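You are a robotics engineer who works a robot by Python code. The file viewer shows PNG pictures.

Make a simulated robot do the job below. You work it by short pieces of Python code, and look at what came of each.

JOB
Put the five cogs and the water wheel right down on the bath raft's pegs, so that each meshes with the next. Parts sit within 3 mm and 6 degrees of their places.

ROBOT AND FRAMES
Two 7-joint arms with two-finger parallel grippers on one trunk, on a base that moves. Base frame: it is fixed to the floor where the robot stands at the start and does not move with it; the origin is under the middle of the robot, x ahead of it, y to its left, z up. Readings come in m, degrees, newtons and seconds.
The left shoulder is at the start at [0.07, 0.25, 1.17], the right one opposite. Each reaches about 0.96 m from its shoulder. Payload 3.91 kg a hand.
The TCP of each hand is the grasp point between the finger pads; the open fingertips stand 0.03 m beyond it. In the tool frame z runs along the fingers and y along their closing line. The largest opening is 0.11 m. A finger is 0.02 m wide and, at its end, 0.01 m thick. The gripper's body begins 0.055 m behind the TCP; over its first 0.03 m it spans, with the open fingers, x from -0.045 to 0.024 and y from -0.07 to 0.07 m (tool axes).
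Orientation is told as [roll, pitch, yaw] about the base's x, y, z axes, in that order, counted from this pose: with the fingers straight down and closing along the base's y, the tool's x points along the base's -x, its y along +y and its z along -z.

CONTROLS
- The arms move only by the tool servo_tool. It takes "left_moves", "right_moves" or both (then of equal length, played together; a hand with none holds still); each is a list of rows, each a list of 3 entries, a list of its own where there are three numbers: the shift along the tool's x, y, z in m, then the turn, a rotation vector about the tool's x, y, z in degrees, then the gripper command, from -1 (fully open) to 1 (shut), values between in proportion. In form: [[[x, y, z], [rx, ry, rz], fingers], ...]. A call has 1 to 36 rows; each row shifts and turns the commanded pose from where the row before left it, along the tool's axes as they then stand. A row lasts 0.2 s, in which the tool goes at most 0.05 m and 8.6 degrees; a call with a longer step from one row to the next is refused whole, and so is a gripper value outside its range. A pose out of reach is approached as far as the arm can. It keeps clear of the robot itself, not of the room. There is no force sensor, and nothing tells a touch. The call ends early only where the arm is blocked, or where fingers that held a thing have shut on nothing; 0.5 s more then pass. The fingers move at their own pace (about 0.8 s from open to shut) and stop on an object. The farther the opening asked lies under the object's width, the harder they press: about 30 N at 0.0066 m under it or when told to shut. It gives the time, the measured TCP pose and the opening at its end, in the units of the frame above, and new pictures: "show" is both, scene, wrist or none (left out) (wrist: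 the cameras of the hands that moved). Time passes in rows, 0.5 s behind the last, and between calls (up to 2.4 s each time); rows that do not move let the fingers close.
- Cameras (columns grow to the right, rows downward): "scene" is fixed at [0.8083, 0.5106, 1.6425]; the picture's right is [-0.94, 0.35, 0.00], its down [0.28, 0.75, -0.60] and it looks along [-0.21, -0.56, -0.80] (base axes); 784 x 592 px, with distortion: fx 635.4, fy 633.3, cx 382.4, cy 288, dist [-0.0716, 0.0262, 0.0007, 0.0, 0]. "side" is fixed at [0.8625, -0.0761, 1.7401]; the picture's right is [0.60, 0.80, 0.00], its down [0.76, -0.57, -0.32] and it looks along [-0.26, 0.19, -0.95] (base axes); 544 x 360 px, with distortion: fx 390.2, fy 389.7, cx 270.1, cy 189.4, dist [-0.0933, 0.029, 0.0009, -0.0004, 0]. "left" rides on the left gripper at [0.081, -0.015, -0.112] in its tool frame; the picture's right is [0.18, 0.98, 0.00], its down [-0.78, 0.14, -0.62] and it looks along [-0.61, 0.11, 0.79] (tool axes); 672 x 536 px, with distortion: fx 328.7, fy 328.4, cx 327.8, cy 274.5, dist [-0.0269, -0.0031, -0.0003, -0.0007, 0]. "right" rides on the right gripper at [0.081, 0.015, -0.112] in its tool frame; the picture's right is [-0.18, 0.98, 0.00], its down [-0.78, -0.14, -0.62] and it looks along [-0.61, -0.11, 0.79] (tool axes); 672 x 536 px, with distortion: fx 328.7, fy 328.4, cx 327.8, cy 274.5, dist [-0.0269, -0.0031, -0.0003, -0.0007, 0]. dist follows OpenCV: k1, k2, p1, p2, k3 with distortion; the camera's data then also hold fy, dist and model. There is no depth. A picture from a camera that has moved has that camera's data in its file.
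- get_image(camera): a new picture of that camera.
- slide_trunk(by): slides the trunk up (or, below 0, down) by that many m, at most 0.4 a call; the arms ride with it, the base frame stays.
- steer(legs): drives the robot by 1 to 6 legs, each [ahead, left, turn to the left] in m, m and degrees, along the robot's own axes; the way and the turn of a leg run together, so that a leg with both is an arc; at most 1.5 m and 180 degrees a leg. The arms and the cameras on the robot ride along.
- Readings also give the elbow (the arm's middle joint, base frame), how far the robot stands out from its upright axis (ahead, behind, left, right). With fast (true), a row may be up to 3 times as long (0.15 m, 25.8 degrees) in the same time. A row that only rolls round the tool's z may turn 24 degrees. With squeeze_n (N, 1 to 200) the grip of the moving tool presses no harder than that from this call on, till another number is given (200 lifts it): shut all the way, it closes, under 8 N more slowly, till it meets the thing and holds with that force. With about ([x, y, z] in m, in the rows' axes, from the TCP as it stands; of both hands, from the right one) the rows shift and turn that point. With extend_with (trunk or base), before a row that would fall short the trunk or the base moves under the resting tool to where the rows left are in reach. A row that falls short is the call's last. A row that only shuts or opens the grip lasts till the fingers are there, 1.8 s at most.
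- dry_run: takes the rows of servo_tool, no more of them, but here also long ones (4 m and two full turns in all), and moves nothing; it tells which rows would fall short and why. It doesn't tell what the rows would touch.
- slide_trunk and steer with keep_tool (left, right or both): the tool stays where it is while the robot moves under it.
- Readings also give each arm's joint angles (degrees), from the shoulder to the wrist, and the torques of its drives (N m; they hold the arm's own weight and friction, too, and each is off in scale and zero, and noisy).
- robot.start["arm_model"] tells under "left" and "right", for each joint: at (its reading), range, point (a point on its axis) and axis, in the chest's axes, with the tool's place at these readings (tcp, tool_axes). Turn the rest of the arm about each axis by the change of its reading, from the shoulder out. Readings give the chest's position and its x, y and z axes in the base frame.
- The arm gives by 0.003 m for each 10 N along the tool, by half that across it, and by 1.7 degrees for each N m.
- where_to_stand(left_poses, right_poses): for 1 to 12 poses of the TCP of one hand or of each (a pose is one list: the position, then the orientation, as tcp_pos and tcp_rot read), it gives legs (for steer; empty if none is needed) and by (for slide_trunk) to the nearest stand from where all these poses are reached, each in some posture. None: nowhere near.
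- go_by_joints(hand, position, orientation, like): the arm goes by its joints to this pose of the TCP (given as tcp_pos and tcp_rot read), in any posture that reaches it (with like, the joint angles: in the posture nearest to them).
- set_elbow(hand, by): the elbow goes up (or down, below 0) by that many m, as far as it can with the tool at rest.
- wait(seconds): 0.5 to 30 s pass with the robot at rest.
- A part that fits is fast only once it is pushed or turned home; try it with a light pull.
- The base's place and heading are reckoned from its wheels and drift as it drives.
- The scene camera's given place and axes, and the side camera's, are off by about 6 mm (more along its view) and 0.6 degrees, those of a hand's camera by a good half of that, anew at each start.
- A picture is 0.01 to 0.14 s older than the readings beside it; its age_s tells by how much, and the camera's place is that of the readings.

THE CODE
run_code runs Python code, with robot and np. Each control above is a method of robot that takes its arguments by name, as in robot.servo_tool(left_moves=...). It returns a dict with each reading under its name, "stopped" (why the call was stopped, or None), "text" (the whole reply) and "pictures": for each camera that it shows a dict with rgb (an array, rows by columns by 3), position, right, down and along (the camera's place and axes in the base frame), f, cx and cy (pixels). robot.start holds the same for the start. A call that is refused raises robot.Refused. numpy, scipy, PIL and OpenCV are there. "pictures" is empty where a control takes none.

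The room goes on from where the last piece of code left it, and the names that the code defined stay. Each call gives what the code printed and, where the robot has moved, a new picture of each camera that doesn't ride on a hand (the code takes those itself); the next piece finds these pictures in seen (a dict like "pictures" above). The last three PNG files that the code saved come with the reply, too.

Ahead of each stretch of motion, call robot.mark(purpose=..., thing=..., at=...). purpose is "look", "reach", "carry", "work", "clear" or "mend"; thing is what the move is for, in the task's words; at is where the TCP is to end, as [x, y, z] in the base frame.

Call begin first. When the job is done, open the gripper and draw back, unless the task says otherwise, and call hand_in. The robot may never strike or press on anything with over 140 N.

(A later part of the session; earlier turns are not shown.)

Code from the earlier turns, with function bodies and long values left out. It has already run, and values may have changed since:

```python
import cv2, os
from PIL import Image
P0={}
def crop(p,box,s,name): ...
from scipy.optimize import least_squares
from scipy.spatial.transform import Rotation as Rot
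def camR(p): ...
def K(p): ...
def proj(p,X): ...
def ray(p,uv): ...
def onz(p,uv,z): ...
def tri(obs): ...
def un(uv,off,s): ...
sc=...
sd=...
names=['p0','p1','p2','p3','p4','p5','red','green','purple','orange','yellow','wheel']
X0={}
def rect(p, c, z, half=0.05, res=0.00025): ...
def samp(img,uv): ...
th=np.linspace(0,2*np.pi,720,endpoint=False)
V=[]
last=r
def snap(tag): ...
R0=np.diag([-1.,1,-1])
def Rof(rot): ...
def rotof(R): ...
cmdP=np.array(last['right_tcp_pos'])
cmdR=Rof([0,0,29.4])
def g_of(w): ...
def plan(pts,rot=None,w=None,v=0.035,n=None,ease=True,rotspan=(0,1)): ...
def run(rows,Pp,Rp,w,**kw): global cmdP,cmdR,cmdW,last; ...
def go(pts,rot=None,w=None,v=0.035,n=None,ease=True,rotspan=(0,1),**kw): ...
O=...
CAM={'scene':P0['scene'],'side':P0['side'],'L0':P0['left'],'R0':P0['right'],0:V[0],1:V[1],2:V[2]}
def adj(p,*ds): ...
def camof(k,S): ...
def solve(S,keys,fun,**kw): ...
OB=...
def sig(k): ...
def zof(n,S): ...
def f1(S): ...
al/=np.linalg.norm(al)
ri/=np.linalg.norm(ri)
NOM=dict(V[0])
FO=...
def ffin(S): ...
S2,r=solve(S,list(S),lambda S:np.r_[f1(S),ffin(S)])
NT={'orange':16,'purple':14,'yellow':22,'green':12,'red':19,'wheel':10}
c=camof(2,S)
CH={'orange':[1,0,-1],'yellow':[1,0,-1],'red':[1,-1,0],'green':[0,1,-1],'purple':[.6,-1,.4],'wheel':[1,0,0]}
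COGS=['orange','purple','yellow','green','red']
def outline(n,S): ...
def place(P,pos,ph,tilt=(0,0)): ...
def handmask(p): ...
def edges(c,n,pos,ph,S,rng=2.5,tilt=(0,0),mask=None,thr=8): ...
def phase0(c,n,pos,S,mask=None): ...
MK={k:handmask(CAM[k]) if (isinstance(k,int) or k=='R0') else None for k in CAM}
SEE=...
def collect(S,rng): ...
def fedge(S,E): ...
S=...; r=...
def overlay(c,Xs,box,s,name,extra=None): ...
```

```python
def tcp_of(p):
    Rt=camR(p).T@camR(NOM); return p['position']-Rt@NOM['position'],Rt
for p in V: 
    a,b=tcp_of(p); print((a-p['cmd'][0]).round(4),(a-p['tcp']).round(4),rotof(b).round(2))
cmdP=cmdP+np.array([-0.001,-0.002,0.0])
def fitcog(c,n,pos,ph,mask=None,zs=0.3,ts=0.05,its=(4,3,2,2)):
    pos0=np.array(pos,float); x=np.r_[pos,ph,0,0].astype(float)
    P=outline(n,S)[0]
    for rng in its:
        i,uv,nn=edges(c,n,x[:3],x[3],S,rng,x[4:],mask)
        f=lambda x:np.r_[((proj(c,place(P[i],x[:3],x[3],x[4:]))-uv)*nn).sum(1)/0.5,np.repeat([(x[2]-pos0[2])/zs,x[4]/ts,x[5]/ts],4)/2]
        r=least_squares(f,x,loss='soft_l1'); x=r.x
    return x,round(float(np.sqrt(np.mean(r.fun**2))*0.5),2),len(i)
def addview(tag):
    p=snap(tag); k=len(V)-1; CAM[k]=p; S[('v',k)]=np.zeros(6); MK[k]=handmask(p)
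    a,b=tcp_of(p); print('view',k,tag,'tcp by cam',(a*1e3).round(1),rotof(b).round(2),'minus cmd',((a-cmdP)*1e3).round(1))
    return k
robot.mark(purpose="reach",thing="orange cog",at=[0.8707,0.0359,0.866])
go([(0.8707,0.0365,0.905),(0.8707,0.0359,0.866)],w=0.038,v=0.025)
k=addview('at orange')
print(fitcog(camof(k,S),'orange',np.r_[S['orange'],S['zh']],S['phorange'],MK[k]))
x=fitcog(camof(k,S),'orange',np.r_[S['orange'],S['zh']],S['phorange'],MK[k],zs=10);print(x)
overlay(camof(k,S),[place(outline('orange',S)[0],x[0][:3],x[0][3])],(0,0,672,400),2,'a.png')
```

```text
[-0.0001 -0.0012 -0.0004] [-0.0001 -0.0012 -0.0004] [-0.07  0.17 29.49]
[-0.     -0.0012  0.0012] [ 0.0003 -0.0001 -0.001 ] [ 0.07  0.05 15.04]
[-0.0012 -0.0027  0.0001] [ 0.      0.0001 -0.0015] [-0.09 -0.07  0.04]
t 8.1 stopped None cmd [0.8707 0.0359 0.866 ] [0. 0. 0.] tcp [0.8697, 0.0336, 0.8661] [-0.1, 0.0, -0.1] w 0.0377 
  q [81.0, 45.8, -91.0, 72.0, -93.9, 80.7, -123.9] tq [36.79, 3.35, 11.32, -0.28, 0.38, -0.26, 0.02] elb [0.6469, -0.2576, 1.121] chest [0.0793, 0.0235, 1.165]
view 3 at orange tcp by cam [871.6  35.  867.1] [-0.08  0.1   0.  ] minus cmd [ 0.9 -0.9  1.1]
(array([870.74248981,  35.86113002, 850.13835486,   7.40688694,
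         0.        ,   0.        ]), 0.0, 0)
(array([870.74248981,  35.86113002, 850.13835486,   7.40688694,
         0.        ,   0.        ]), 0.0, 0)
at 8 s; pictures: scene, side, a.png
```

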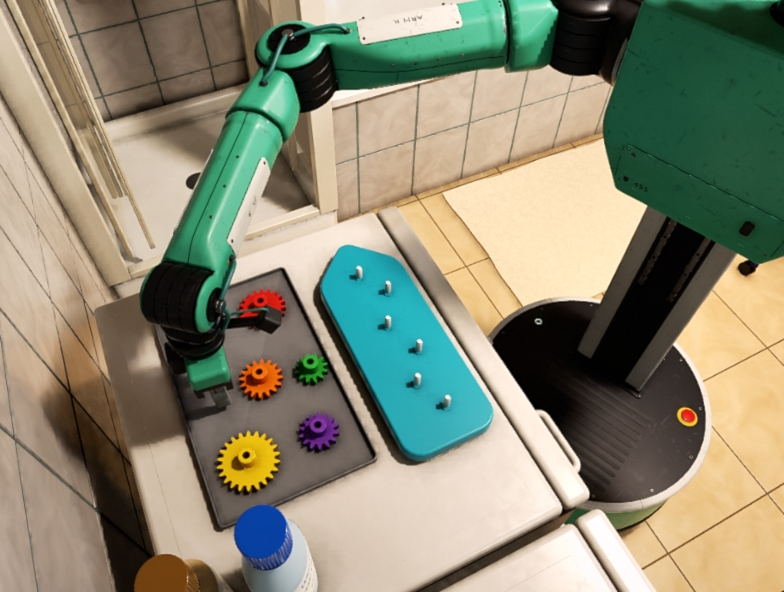

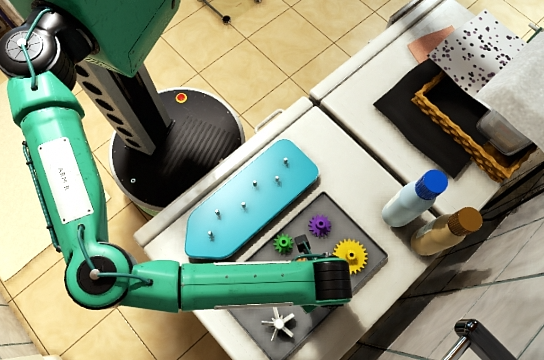

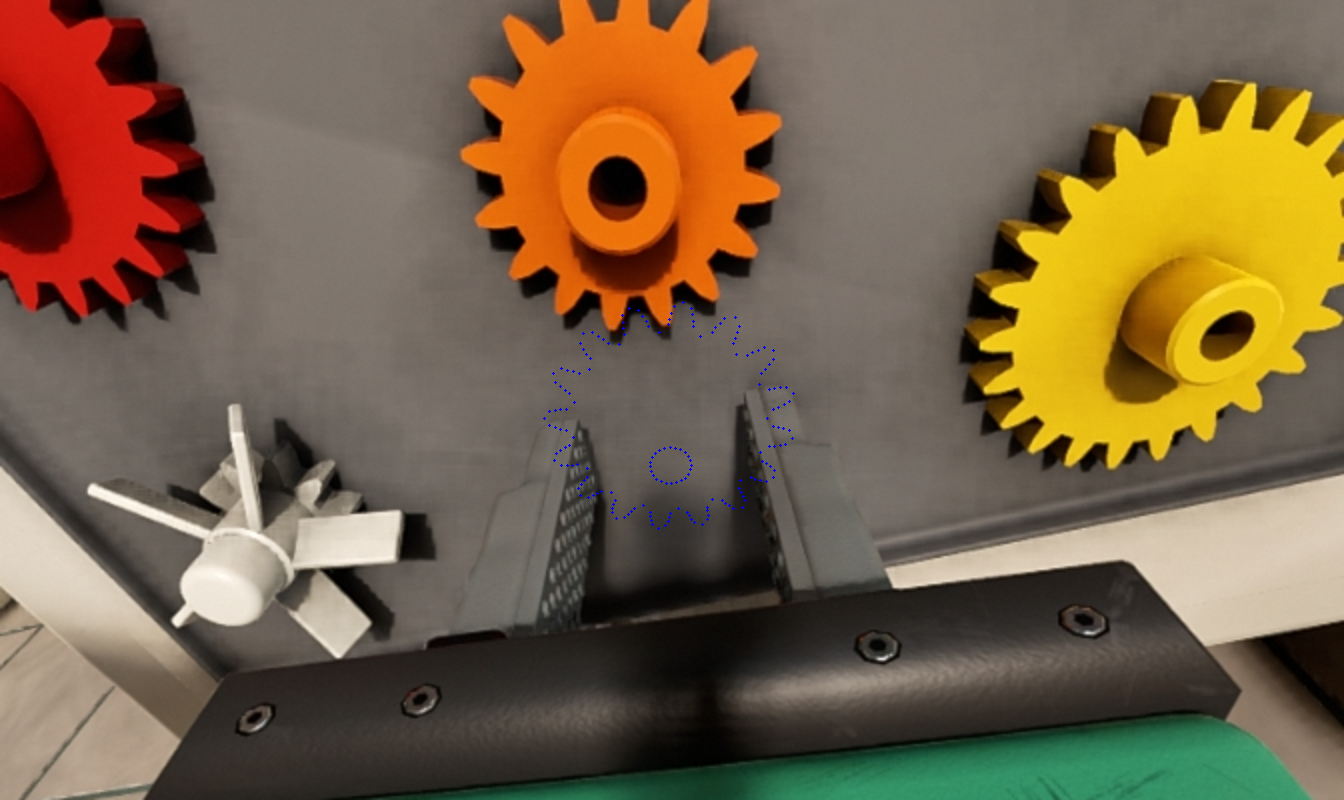

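```python
c=camof(3,S)
pos=onz(c,[un((618,188),(0,0),2)],S['zh']*1e-3)[0]*1e3; print(pos)
ph=phase0(c,'orange',pos,S,MK[3]); print(ph)
print(fitcog(c,'orange',pos,ph,MK[3]))
xo=fitcog(c,'orange',pos,ph,MK[3],zs=10,ts=5);print(xo)
print(fitcog(c,'yellow',np.r_[S['yellow'],S['zh']],S['phyellow'],MK[3],zs=10), S['yellow'])
def fixedcam(name,p=None):
    p=p or robot.get_image(camera=name)['pictures'][name]
    return adj(p,S[('v',name)])
cs=fixedcam('scene')
print('scene',fitcog(cs,'orange',pos,ph,its=(2,2)))
for n in ['green','purple','yellow']: print(n,fitcog(cs,n,np.r_[S[n],S['zh']],S['ph'+n],its=(2,2))[0].round(1),S[n].round(1))
overlay(c,[place(outline('orange',S)[0],xo[0][:3],xo[0][3])]+[place(outline(n,S)[0],np.r_[S[n],S['zh']],S['ph'+n]) for n in ['red','yellow']],(0,0,672,400),2,'a.png')
```

```text
[813.89144382  36.03554184 850.13835486]
6.284078817556593
(array([ 8.13879888e+02,  3.59645951e+01,  8.50624991e+02,  6.31158791e+00,
       -1.43811198e-03, -1.05905457e-02]), 0.61, 167)
(array([ 8.13612838e+02,  3.59576225e+01,  8.50612146e+02,  6.34006042e+00,
        1.46205571e-02, -8.21085818e-01]), 0.55, 163)
(array([ 8.59631141e+02,  1.50894832e+02,  8.51188370e+02, -5.18627100e+00,
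        8.30662240e-03,  3.68935142e-02]), 0.47, 203) [858.00072553 150.15541459]
scene (array([ 8.12589773e+02,  3.61963275e+01,  8.50193043e+02,  6.16642646e+00,
       -5.09724140e-03, -4.66491913e-03]), 0.3, 184)
green [740.3  44.8 850.2  -1.9   0.    0. ] [740.4  44.7]
purple [758.5 140.9 850.2  -1.   -0.   -0. ] [758.5 140.7]
yellow [857.9 150.1 850.3  -5.3  -0.   -0. ] [858.  150.2]
at 8 s; pictures: a.png
```

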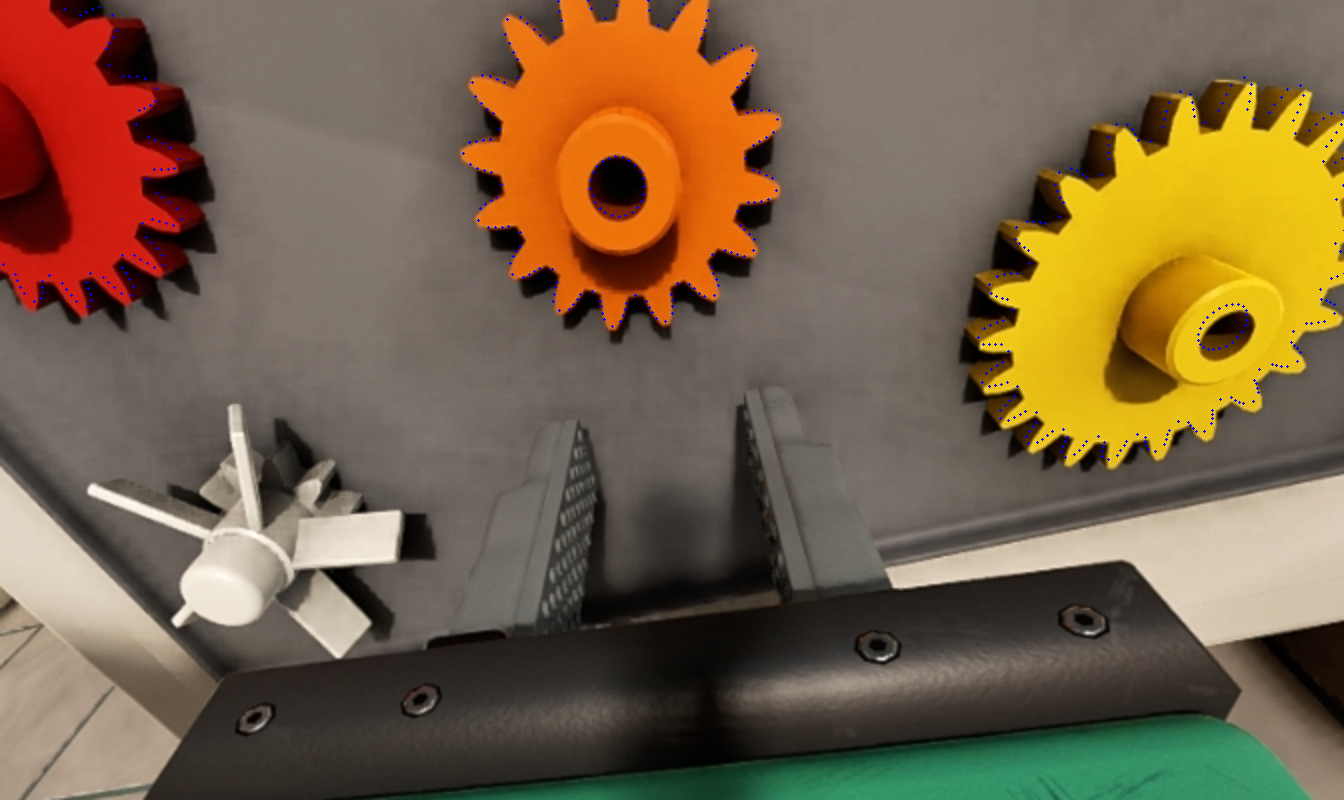

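```python
np.set_printoptions(suppress=True,precision=3,linewidth=160)
robot.mark(purpose="mend",thing="orange cog",at=[0.8128,0.0365,0.8655])
go([(0.842,0.036,0.876),(0.8128,0.0365,0.8655)],v=0.02)
k=addview('at orange 2'); c=camof(k,S)
def intool(k,n,pos=(0,0,16),ph=None,**kw):
    # fit in a level frame fixed to the tool (axes as the base's at yaw 0), origin at the TCP
    p=dict(V[k]); p.update(position=R0@NOM['position'],right=R0@NOM['right'],down=R0@NOM['down'],along=R0@NOM['along'])
    c=adj(p,S['he']); pos=np.array([pos[0],pos[1],-pos[2]],float)
    if ph is None: ph=phase0(c,n,pos,S,MK[k])
    return (c,)+fitcog(c,n,pos,ph,MK[k],**kw)
ct,x,e,m=intool(k,'orange',ph=6.2,zs=10); print(x,e,m)
overlay(ct,[place(outline('orange',S)[0],x[:3],x[3],x[4:])],(170,100,500,330),4,'a.png')
```

```text
t 9.5 stopped None cmd [0.813 0.036 0.866] [0. 0. 0.] tcp [0.8131, 0.0363, 0.8653] [-0.1, -0.1, -0.1] w 0.0377 
  q [80.9, 50.2, -92.6, 85.4, -95.4, 79.9, -114.6] tq [32.42, 1.85, 12.97, 0.26, 0.57, -0.16, -0.02] elb [0.6395, -0.2881, 1.125] chest [0.0797, 0.0213, 1.1674]
view 4 at orange 2 tcp by cam [813.1  36.4 866.6] [-0.05 -0.14  0.05] minus cmd [ 0.3 -0.1  1.1]
[  1.576   0.064 -16.453   6.259   0.004   0.001] 0.5 118
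at 9 s; pictures: scene, side, a.png
```

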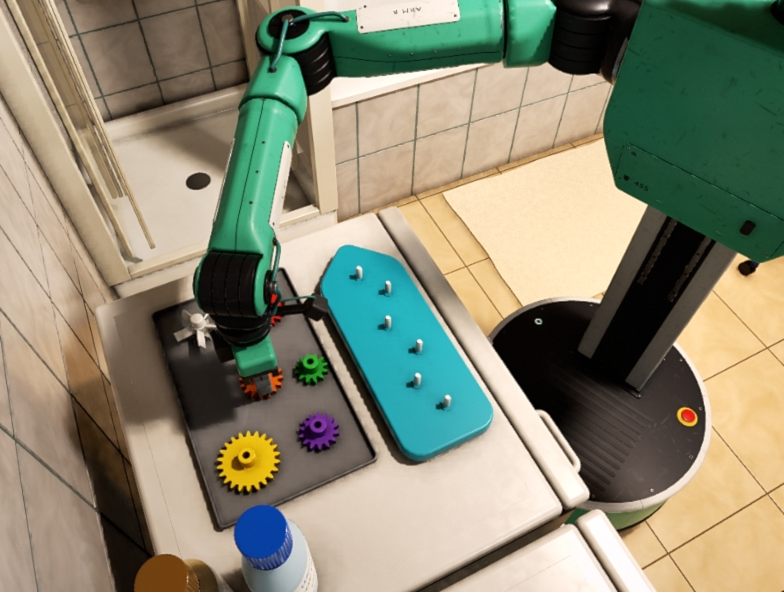

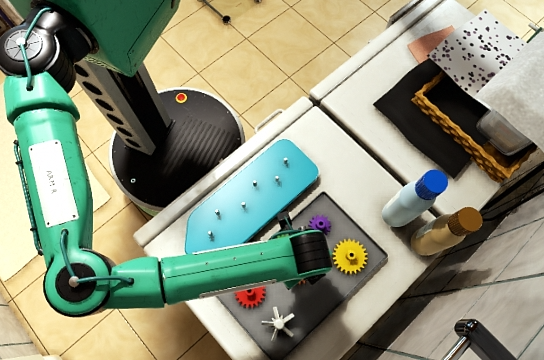

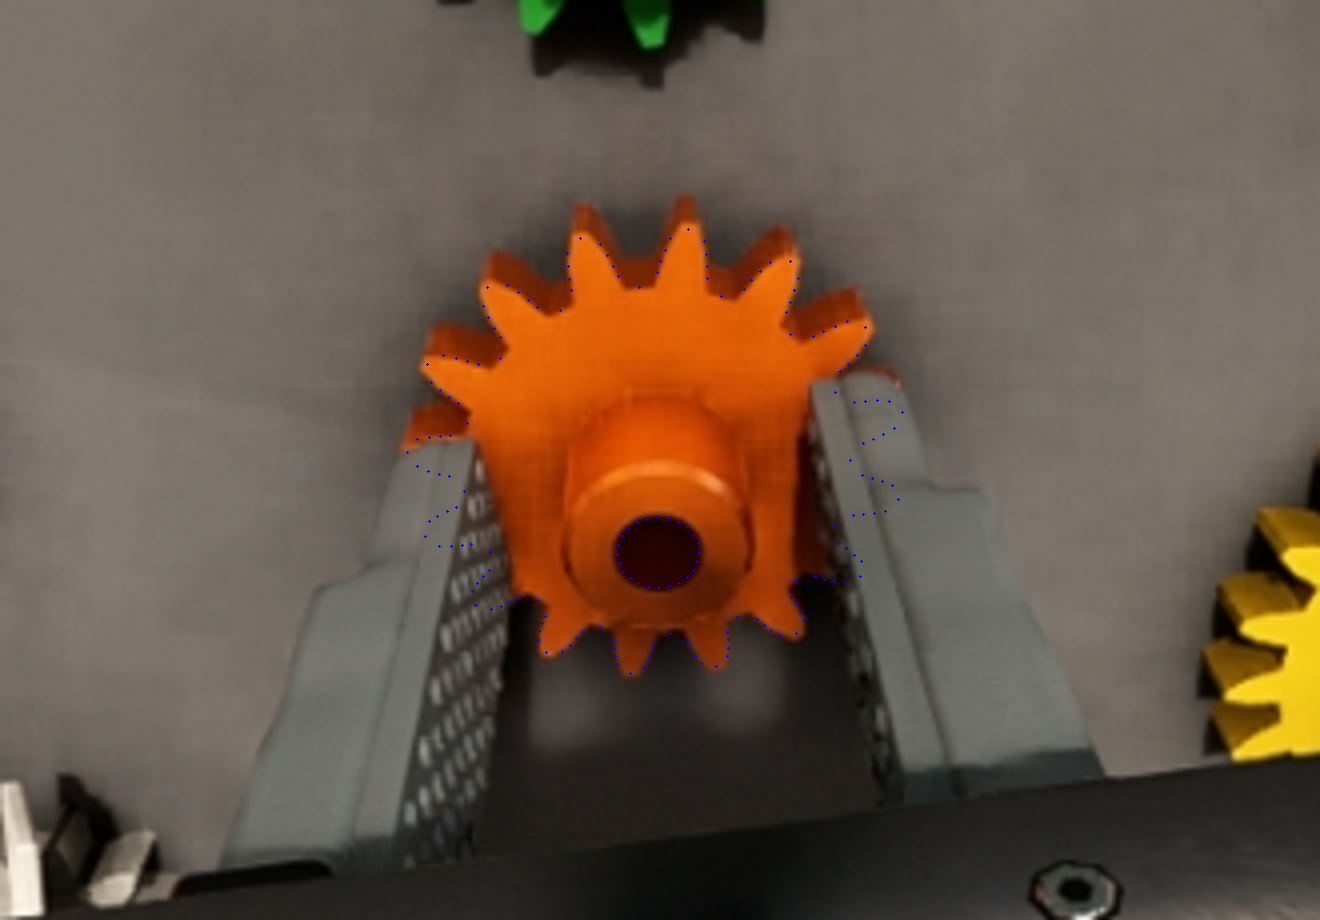

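```python
def grip_rows(w): return [[[0,0,0],[0,0,0],g_of(w)]]
robot.mark(purpose="reach",thing="orange cog",at=[0.8128,0.0365,0.8655])
run(grip_rows(0),cmdP,cmdR,0.0)
k=addview('orange gripped'); print(intool(k,'orange',ph=6.2,zs=10)[1:])
assert 0.015<last['right_gripper_width']<0.026
robot.mark(purpose="carry",thing="orange cog",at=[0.6235,-0.079,0.888])
go([(0.810,0.035,0.90),(0.76,-0.01,0.94),(0.665,-0.073,0.932)])
k=addview('near p0'); ct,x,e,m=intool(k,'orange',ph=6.2,zs=10); print(x,e,m); print(intool(k,'orange',ph=6.2,zs=10,ts=5)[1:])
overlay(camof(k,S),[np.array([np.r_[S['p%d'%i],S['zp']]*1e-3 for i in range(6)])],(0,0,672,400),2,'a.png')
```

```text
t 10.0 stopped None cmd [0.813 0.036 0.866] [0. 0. 0.] tcp [0.8135, 0.0363, 0.8656] [-0.1, 0.0, -0.1] w 0.0201 
  q [80.9, 50.2, -92.7, 85.4, -95.3, 79.8, -114.7] tq [32.96, 2.82, 12.12, 0.46, 0.51, -0.22, 0.0] elb [0.6394, -0.2886, 1.1263] chest [0.0795, 0.0213, 1.1674]
view 5 orange gripped tcp by cam [812.9  35.5 866.3] [-0.2  -0.02  0.02] minus cmd [ 0.1 -1.   0.8]
(array([  1.378,  -0.176, -15.437,   6.171,   0.002,  -0.   ]), 0.54, 114)
t 12.4 stopped None cmd [ 0.665 -0.073  0.932] [0. 0. 0.] tcp [0.6647, -0.0728, 0.9329] [-0.1, 0.0, -0.1] w 0.0201 
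  q [82.8, 74.1, -89.1, 121.2, -95.1, 85.8, -103.1] tq [20.73, 1.72, 11.09, 0.24, 0.61, -0.14, -0.05] elb [0.558, -0.43, 1.1561] chest [0.0799, 0.0217, 1.1694]
view 6 near p0 tcp by cam [664.8 -72.8 932.5] [-0.17  0.    0.04] minus cmd [-0.2  0.2  0.5]
[  1.475  -0.141 -15.673   6.099  -0.007  -0.009] 0.62 103
(array([  1.383,  -0.024, -15.691,   6.065,  -0.377,  -0.411]), 0.67, 103)
at 12 s; pictures: scene, side, a.png
```

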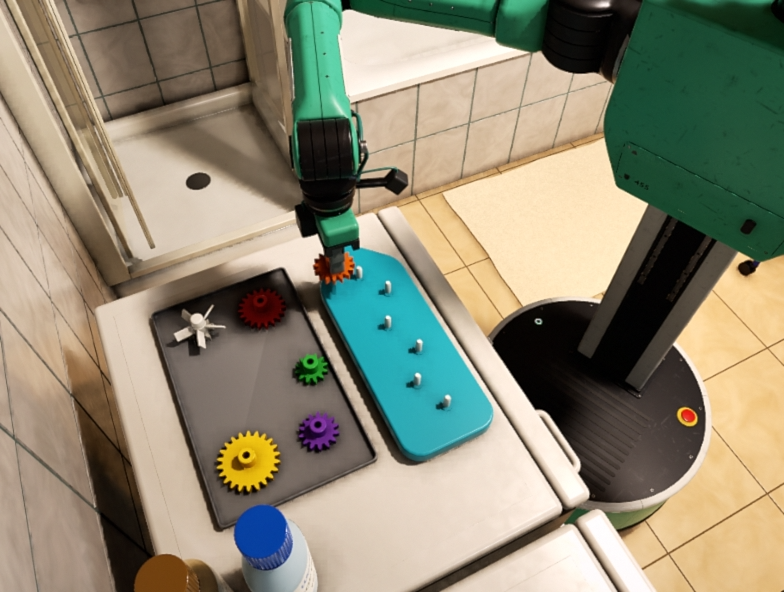

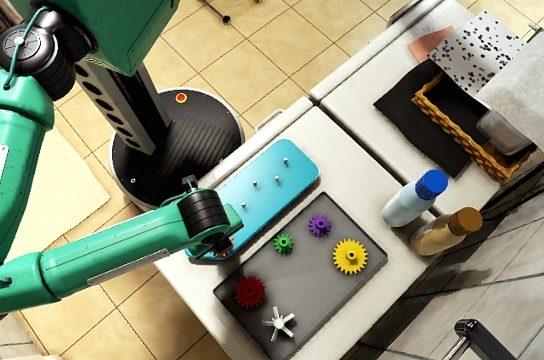

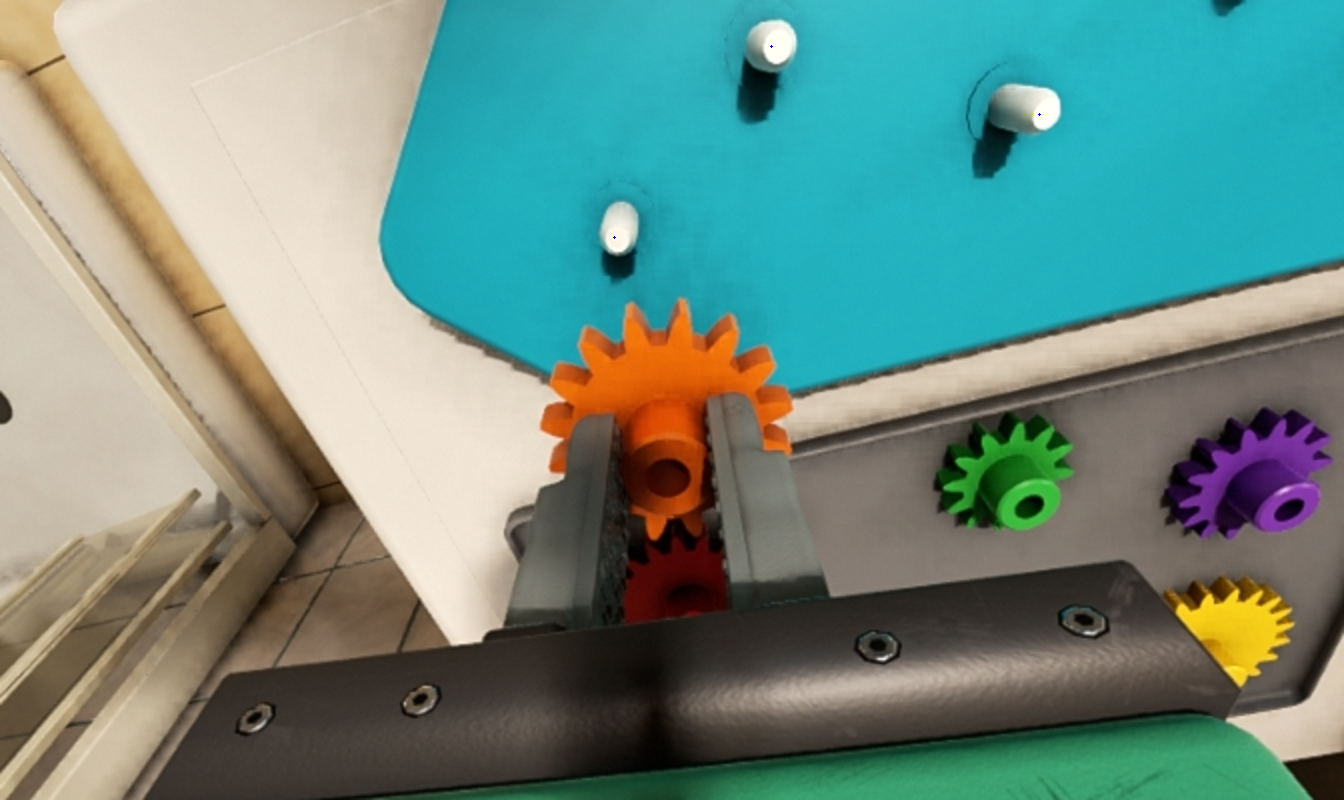

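```python
S['peg']=np.array([4.2,2.6,4.0,18.])  # radius, tip radius, cone height, height
A72=np.exp(2j*np.pi*np.arange(72)/72); D24=np.c_[np.cos(np.arange(24)*np.pi/12),np.sin(np.arange(24)*np.pi/12)]
def pegpts(xy,S):
    r,rt,hc,h=S['peg']; z=S['zp']
    return np.vstack([np.c_[xy[0]+rr*A72.real,xy[1]+rr*A72.imag,np.full(72,zz)] for rr,zz in [(r,z-h),(r,z-hc),(rt,z)]])*1e-3
def pegedges(c,xy,S,rng=3,mask=None):
    U=proj(c,pegpts(xy,S)); i=(U@D24.T).argmax(0); uv=U[i]; nn=D24
    I=cv2.GaussianBlur(np.minimum(c['rgb'][...,0],170).astype(np.float32),(0,0),0.5); H,W=I.shape
    ok=(uv[:,0]>3)&(uv[:,0]<W-4)&(uv[:,1]>3)&(uv[:,1]<H-4)
    if mask is not None: ok&=samp(mask,uv)<0.01
    ss=np.arange(-rng,rng+1e-6,0.125); Q=uv[:,None,:]+ss[None,:,None]*nn[:,None,:]
    g=(samp(I,(Q-0.6*nn[:,None]).reshape(-1,2))-samp(I,(Q+0.6*nn[:,None]).reshape(-1,2))).reshape(len(uv),-1)
    j=g.argmax(1); gm=g.max(1); ok&=(gm>10)&(j>0)&(j<len(ss)-1)
    wt=np.clip(g-0.7*gm[:,None],0,None)*(abs(ss[None]-ss[j][:,None])<1.3)+1e-12; s=(wt*ss).sum(1)/wt.sum(1)
    return (uv+s[:,None]*nn)[ok],nn[ok]
def pegres(c,xy,S,uv,nn): return (proj(c,pegpts(xy,S))@nn.T).max(0)-(uv*nn).sum(1) if len(uv) else np.zeros(0)
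PSEE={'scene':range(6),'L0':[2,3,4,5],'R0':[0,1,3,4,5],0:range(6),1:[0,2,4],6:[0,1,2]}
SEE[3]=['red','yellow']; SEE[4]=['red','yellow','green']; SEE[6]=['green','purple']
S['pb']=0.3; S['gb']=0.2
def fedge(S,E):
    C={k:camof(k,S) for k in CAM}; X={n:place(outline(n,S)[0],np.r_[S[n],S['zh']],S['ph'+n]) for n in COGS}
    return np.concatenate([(((proj(C[k],X[n][i])-uv)*nn).sum(1)+S['gb'])/(0.9 if isinstance(k,int) else 1.3) for k,n,i,uv,nn in E if len(i)])
def fpeg(S,PE):
    C={k:camof(k,S) for k in PSEE}
    return np.concatenate([(pegres(C[k],S['p%d'%j],S,uv,nn)+S['pb'])/0.5 for k,j,uv,nn in PE])
OB=[o for o in OB if not(o[0][0]=='p' and o[0][1].isdigit() and o[1]!='side')]
import time; t0=time.time()
for it in range(3):
    E=collect(S,[4,2.5,2][it]); PE=[(k,j,*pegedges(camof(k,S),S['p%d'%j],S,[4,2.5,2][it],MK[k])) for k in PSEE for j in PSEE[k]]
    S,r=solve(S,list(S),lambda S:np.r_[f1(S),ffin(S),fedge(S,E),fpeg(S,PE)],loss='soft_l1',max_nfev=8)
    print(np.sqrt(np.mean(r.fun**2)),len(r.fun),np.sqrt(np.mean(fpeg(S,PE)**2)),time.time()-t0)
for k,v in S.items(): print(k,np.round(v,2))
print([np.linalg.norm(S['p%d'%i]-S['p%d'%(i+1)]).round(2) for i in range(5)])
overlay(camof(6,S),[pegpts(S['p%d'%i],S)[::3] for i in range(3)],(280,0,550,150),5,'a.png')
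ct4=intool(4,'orange',ph=6.2,zs=10)
a=onz(ct4[0],[un((688,224),(170,100),4)],(ct4[1][2]-S['hub'])*1e-3)[0]
for t in (6,7,8,9,10): print(t,(proj(ct4[0],a-[0,0,t*1e-3])[0]-(170,100)+.5)*4-.5)
```

```text
0.8346547892635375 5705 1.9521739903658495 4.358116388320923
0.4385480384231547 6004 0.9948803399858358 11.297116041183472
0.3766829675286821 5987 0.7595915296980961 16.51729655265808
he [ 0.04  0.    0.22 -2.43  3.87  3.8 ]
zp 867.55
zh 851.34
zw 861.79
('v', 'scene') [ 0.16 -0.18  0.26 -0.12 -2.8  15.84]
('v', 'side') [-0.19  0.04 -0.33 -4.58  5.14  1.58]
('v', 'L0') [-0.34  0.27 -0.56 -6.4  -2.45 -2.64]
('v', 'R0') [ 0.19  0.13 -0.28 -3.73 -2.17 -0.21]
('v', 0) [ 0.1  -0.03  0.09  0.4   0.06  0.21]
('v', 1) [-0.06 -0.03  0.03 -0.03  1.12 -0.16]
('v', 2) [-0.02 -0.02 -0.05  0.26  0.19 -0.58]
p0 [625.65 -79.04]
p1 [593.62 -36.9 ]
p2 [615.85  22.18]
p3 [588.34  75.43]
p4 [611.06 125.13]
p5 [585.98 169.72]
red [782.15 -82.64]
green [741.12  44.82]
purple [759.05 140.66]
orange [871.11  36.  ]
yellow [858.39 150.01]
wheel [877.85 -73.88]
fin [ 9.49  0.8  29.89]
tooth [3.49 2.81 4.24 2.62 2.05 0.91]
hub 18.11
hole 5.03
phorange 7.39
phpurple -0.94
phyellow -5.16
phgreen -1.73
phred -7.96
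('v', 3) [ 0.03 -0.04 -0.01 -0.07 -1.12  0.04]
('v', 4) [-0.02  0.1   0.   -0.11 -0.77  0.23]
('v', 5) [ 0.  0. -0.  0. -0. -0.]
('v', 6) [-0.01  0.06 -0.05 -0.45  0.65  0.23]
peg [ 4.8   3.92  4.11 20.24]
pb -0.07
gb 0.34
[np.float64(52.93), np.float64(63.12), np.float64(59.93), np.float64(54.65), np.float64(51.15)]
6 [686.312 206.349]
7 [686.041 203.519]
8 [685.773 200.72 ]
9 [685.508 197.95 ]
10 [685.246 195.211]
at 12 s; pictures: a.png
```

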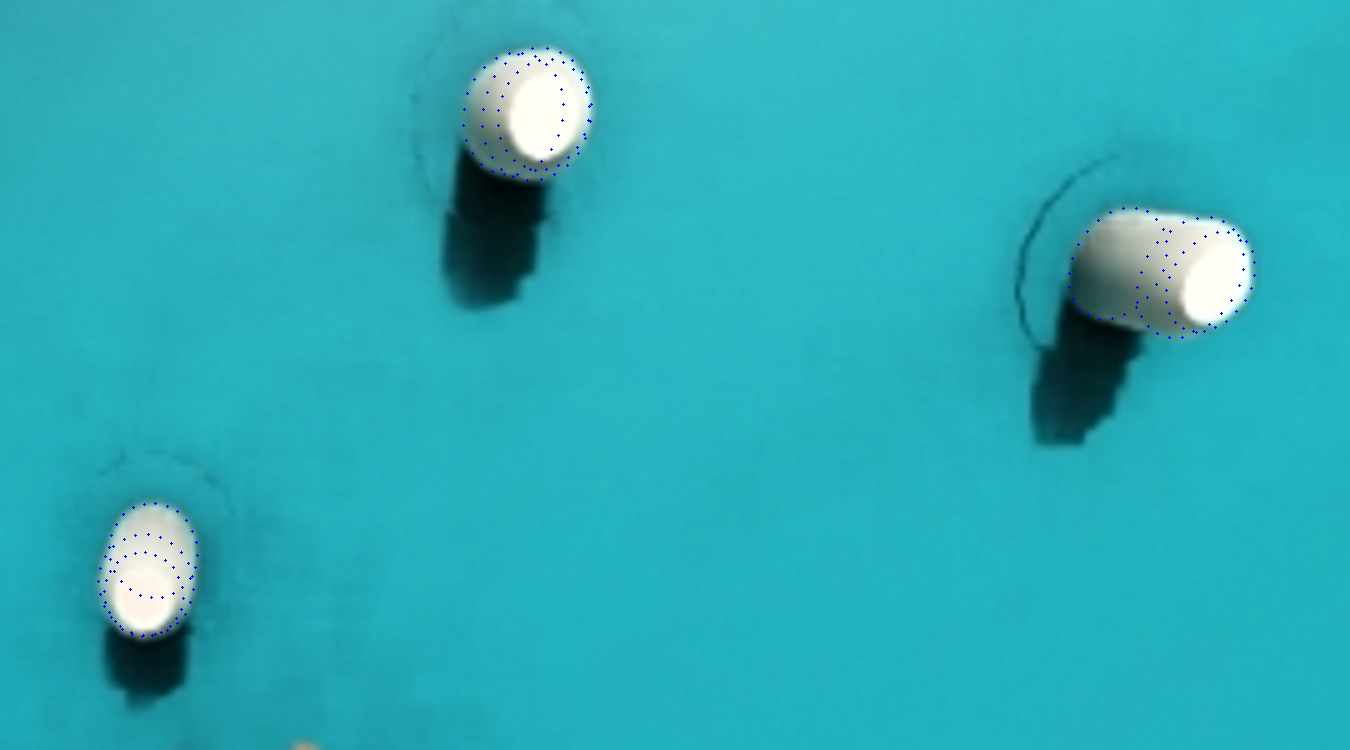

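```python
PLACED={}
def locate(k,pegs=(),cogs=(),seated=(),verbose=True):
    """pose of the tool in the map, from pegs, tray cogs and seated cogs"""
    global S
    T=dict(S); T[('v',k)]=np.zeros(6); keys=[('v',k)]+['sph'+n for n in seated]
    items=[(n,np.r_[S[n],S['zh']],'ph'+n,1.5) for n in cogs]+[(n,np.r_[S['p%d'%ORDER.index(n)],ZSEAT],'sph'+n,1.5) for n in seated]
    for n,pos,pk,s in items:
        if pk[0]=='s': T[pk]=phase0(camof(k,T),n,pos,T,MK[k])
    for rng in (4,3,2):
        c=camof(k,T)
        PE=[(j,*pegedges(c,T['p%d'%j],T,rng,MK[k])) for j in pegs]
        E=[(n,pos,pk,s,*edges(c,n,pos,T[pk],T,rng,mask=MK[k])) for n,pos,pk,s in items]
        OL={n:outline(n,T)[0] for n,*_ in items}
        def f(T):
            c=camof(k,T)
            return np.concatenate([(pegres(c,T['p%d'%j],T,uv,nn)+T['pb'])/0.5 for j,uv,nn in PE]+[(((proj(c,place(OL[n][i],pos,T[pk]))-uv)*nn).sum(1)+T['gb'])/s for n,pos,pk,s,i,uv,nn in E if len(i)]+[T[('v',k)]/sig(k)])
        T,r=solve(T,keys,f,loss='soft_l1')
    for q in keys: S[q]=T[q]
    a,b=tcp_of(adj(CAM[k],T[('v',k)]))
    if verbose: print('located',(a*1e3).round(2),rotof(b).round(2),'minus cmd',((a-cmdP)*1e3).round(2),'d',T[('v',k)].round(2),'rms',np.sqrt(np.mean(r.fun**2)).round(2),[len(q[1]) for q in PE],[len(q[4]) for q in E],{q:round(T[q],2) for q in keys[1:]})
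    return a*1e3,b
def fitcog(c,n,pos,ph,mask=None,zs=0.3,ts=0.05,its=(4,3,2,2)):
    pos0=np.array(pos,float); x=np.r_[pos,ph,0,0].astype(float)
    P=outline(n,S)[0]
    for rng in its:
        i,uv,nn=edges(c,n,x[:3],x[3],S,rng,x[4:],mask)
        f=lambda x:np.r_[(((proj(c,place(P[i],x[:3],x[3],x[4:]))-uv)*nn).sum(1)+S['gb'])/0.5,np.repeat([(x[2]-pos0[2])/zs,x[4]/ts,x[5]/ts],4)/2]
        r=least_squares(f,x,loss='soft_l1'); x=r.x
    return x,round(float(np.sqrt(np.mean(r.fun**2))*0.5),2),len(i)
ORDER=COGS+['wheel']; ZSEAT=S['zp']-S['peg'][3]+28
ct,xh,e,m=intool(6,'orange',ph=6.2,zs=10); print(xh,e,m,ZSEAT)
a,b=locate(6,[0,1,2],['green','purple'])
g=a+b@R0@xh[:3]; d=np.r_[S['p0'],S['zp']+28+6]-g; print('hub top now',g,'move',d)
tgt=cmdP+d*1e-3
robot.mark(purpose="carry",thing="orange cog",at=[float(tgt[0]),float(tgt[1]),0.891])
go([tgt+[0.010,0.001,0.006],tgt],v=0.016)
k=addview('over p0'); ct,xh,e,m=intool(k,'orange',ph=6.2,zs=10); print(xh,e,m)
a,b=locate(k,[1,2,3],['green','purple'])
g=a+b@R0@xh[:3]; print('hub top',g,'peg minus hub',S['p0']-g[:2])
overlay(camof(k,S),[pegpts(S['p%d'%i],S)[::6] for i in range(6)],(0,0,672,400),2,'a.png')
```

```text
[  0.784  -0.047 -14.596   6.057  -0.004  -0.006] 0.33 102 875.3097414339528
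located [665.33 -73.46 932.78] [-0.19  0.01 -0.03] minus cmd [ 0.33 -0.46  0.78] d [-0.    0.06 -0.04 -0.44  0.66  0.21] rms 0.39 [24, 23, 22] [117, 133] {}
hub top now [666.116 -73.556 918.184] move [-40.468  -5.482 -16.633]
t 13.5 stopped None cmd [ 0.625 -0.079  0.915] [0. 0. 0.] tcp [0.6257, -0.0793, 0.919] [-0.1, -0.1, -0.1] w 0.0201 
  q [81.8, 76.2, -91.8, 127.7, -97.8, 83.5, -98.5] tq [19.32, 2.86, 10.62, 0.44, 0.51, -0.21, -0.03] elb [0.5446, -0.4441, 1.1532] chest [0.0782, 0.0228, 1.1707]
view 7 over p0 tcp by cam [626.5 -79.6 915.7] [-0.07 -0.07 -0.04] minus cmd [ 2.  -1.1  0.4]
[  0.64   -0.02  -14.379   6.108  -0.005   0.006] 0.28 106
located [625.99 -79.14 917.35] [-0.07 -0.02 -0.02] minus cmd [ 1.46 -0.65  1.98] d [-0.05  0.    0.02  0.36  0.64 -1.65] rms 0.66 [23, 21, 13] [27, 105] {}
hub top [626.639 -79.175 902.968] peg minus hub [-0.99   0.137]
at 13 s; pictures: scene, side, a.png
```

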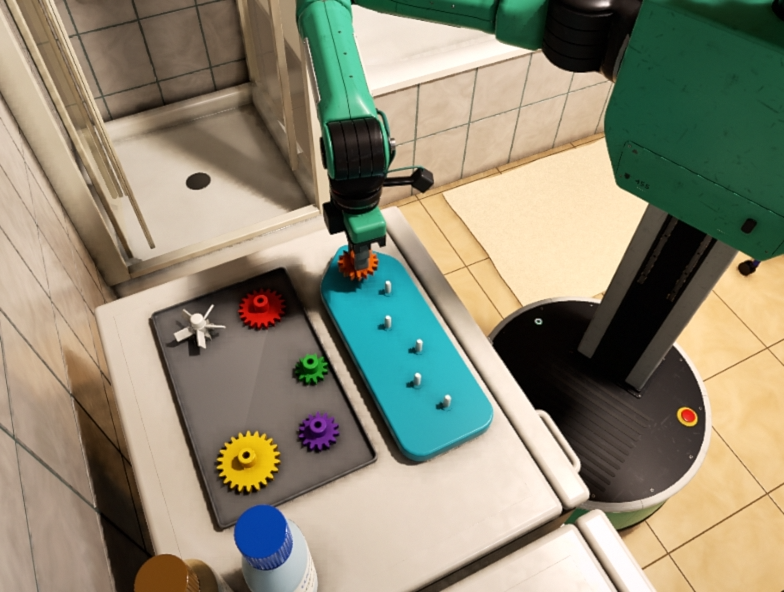

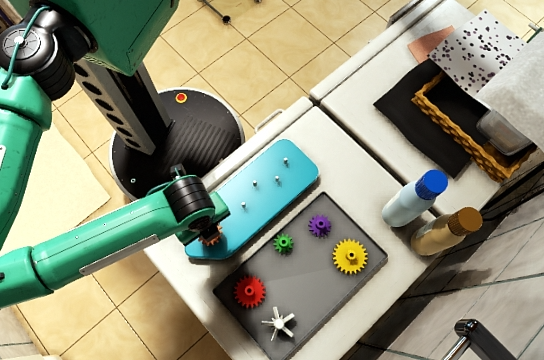

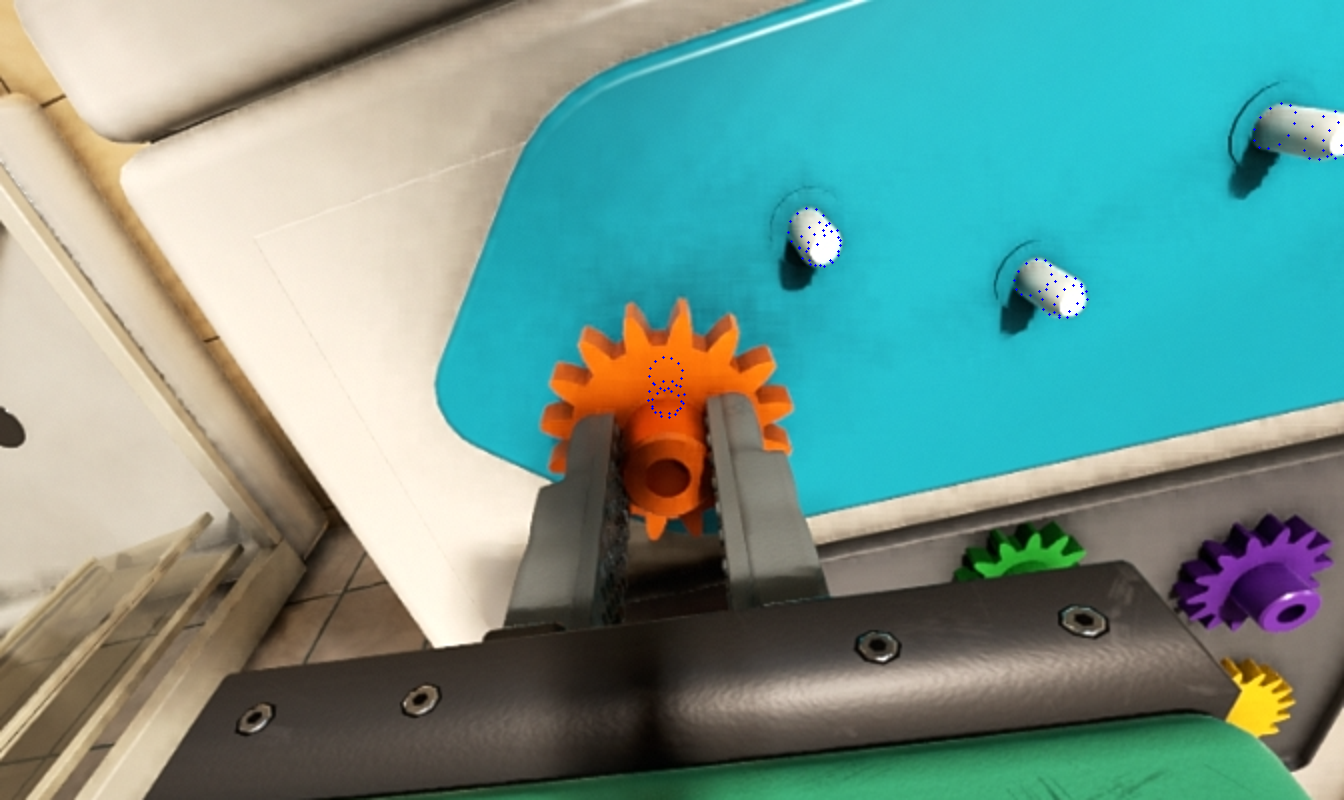

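```python
t1=cmdP+np.array([-1.1,0.1,-5])*1e-3; t2=t1+[0,0,-0.010]
go([t1,t2],n=4,ease=False)
k=addview('on p0'); ct,xh2,e,m=intool(k,'orange',ph=6.2,zs=10,ts=3); print(xh2,e,m)
a,b=locate(k,[1,2],['purple'])
g=a+b@R0@xh2[:3]; print('hub top',g,'peg minus hub',S['p0']-g[:2], 'to go',g[2]-ZSEAT)
overlay(camof(k,S),[pegpts(S['p%d'%i],S)[::6] for i in range(1,6)],(0,0,672,400),2,'a.png')
```

```text
t 14.6 stopped None cmd [ 0.623 -0.078  0.9  ] [0. 0. 0.] tcp [0.625, -0.0795, 0.9004] [-0.1, -0.1, -0.1] w 0.0201 
  q [80.0, 75.9, -92.6, 127.4, -99.8, 81.7, -98.1] tq [18.9, 2.55, 9.26, 1.63, 0.7, -0.09, 0.09] elb [0.5469, -0.4365, 1.1493] chest [0.0784, 0.0229, 1.1707]
view 8 on p0 tcp by cam [624.  -79.7 901. ] [-0.1  -0.05 -0.04] minus cmd [ 0.6 -1.4  0.6]
[  0.623   0.033 -14.258   6.003  -0.225   0.071] 0.26 107
located [624.81 -78.94 900.99] [-0.14 -0.04 -0.01] minus cmd [ 1.38 -0.55  0.62] d [-0.    0.02  0.06  0.99  0.52  0.41] rms 0.61 [22, 21] [64] {}
hub top [625.445 -78.938 886.731] peg minus hub [ 0.204 -0.1  ] to go 11.421719916069833
at 15 s; pictures: scene, side, a.png
```

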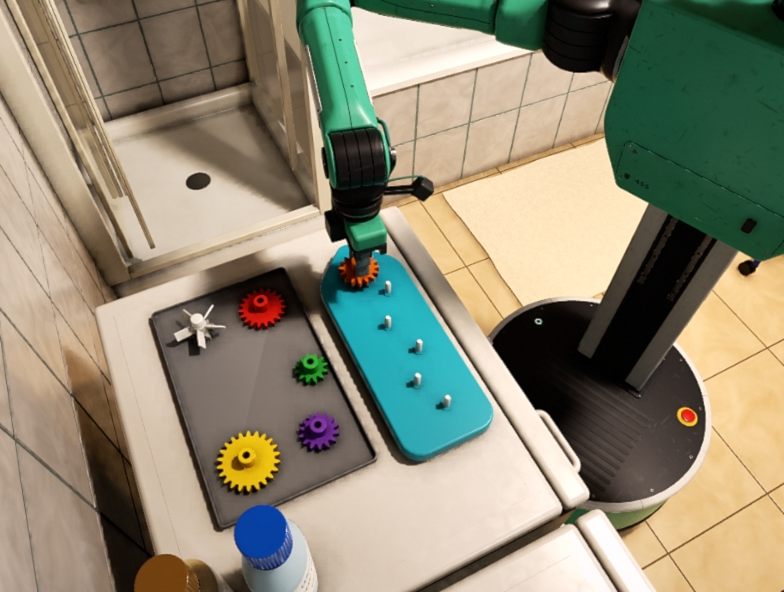

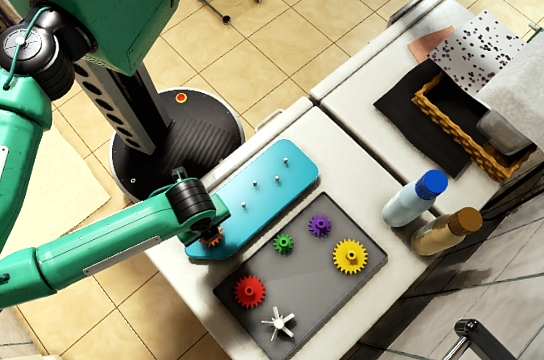

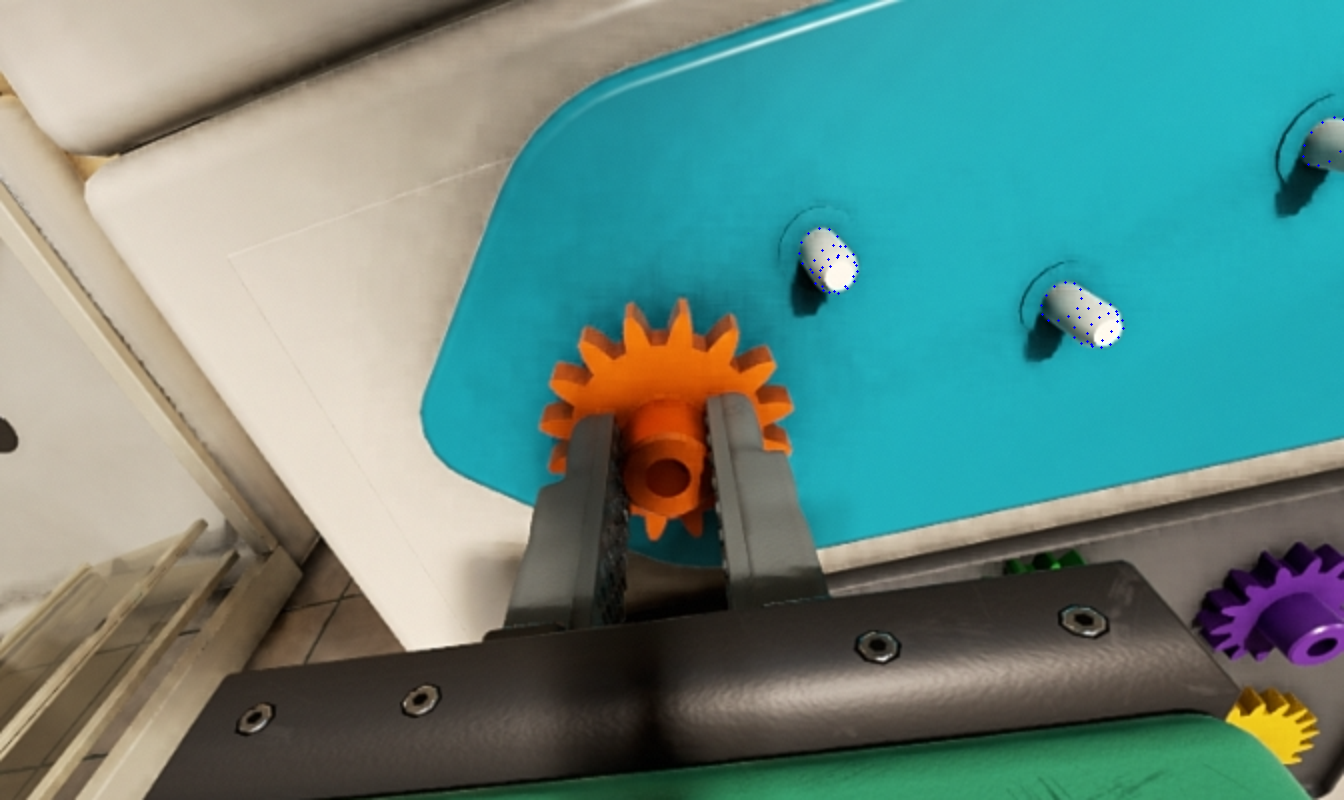

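```python
t2=cmdP+[0,0,-0.0132]
robot.mark(purpose="work",thing="orange cog",at=[float(v) for v in t2])
go([t2],n=3)
k=addview('seated p0'); ct,xh2,e,m=intool(k,'orange',ph=6.2,zs=10,ts=3); print(xh2,e,m)
a,b=locate(k,[1,2],['purple'])
g=a+b@R0@xh2[:3]; print('hub top',g,'peg minus hub',S['p0']-g[:2], 'to go',g[2]-ZSEAT)
overlay(camof(k,S),[pegpts(S['p%d'%i],S)[::6] for i in range(1,6)],(0,0,672,400),2,'a.png')
```

```text
t 15.5 stopped None cmd [ 0.623 -0.078  0.887] [0. 0. 0.] tcp [0.6235, -0.0795, 0.8882] [-0.1, -0.1, -0.1] w 0.0201 
  q [78.6, 75.6, -93.2, 126.9, -101.2, 80.4, -98.0] tq [18.03, 3.43, 8.95, 2.71, 0.79, -0.13, -0.04] elb [0.5479, -0.4384, 1.1455] chest [0.0784, 0.0229, 1.1707]
view 9 seated p0 tcp by cam [623.2 -79.8 887.9] [-0.11 -0.01 -0.09] minus cmd [-0.2 -1.5  0.8]
[  0.549   0.065 -14.092   5.867  -0.261   0.097] 0.29 109
located [624.83 -79.09 888.57] [-0.17  0.   -0.01] minus cmd [ 1.4 -0.7  1.4] d [-0.   -0.    0.1   1.04  1.54  0.41] rms 0.89 [22, 22] [40] {}
hub top [625.381 -79.063 874.476] peg minus hub [0.267 0.024] to go -0.8340818886765646
at 15 s; pictures: scene, side, a.png
```

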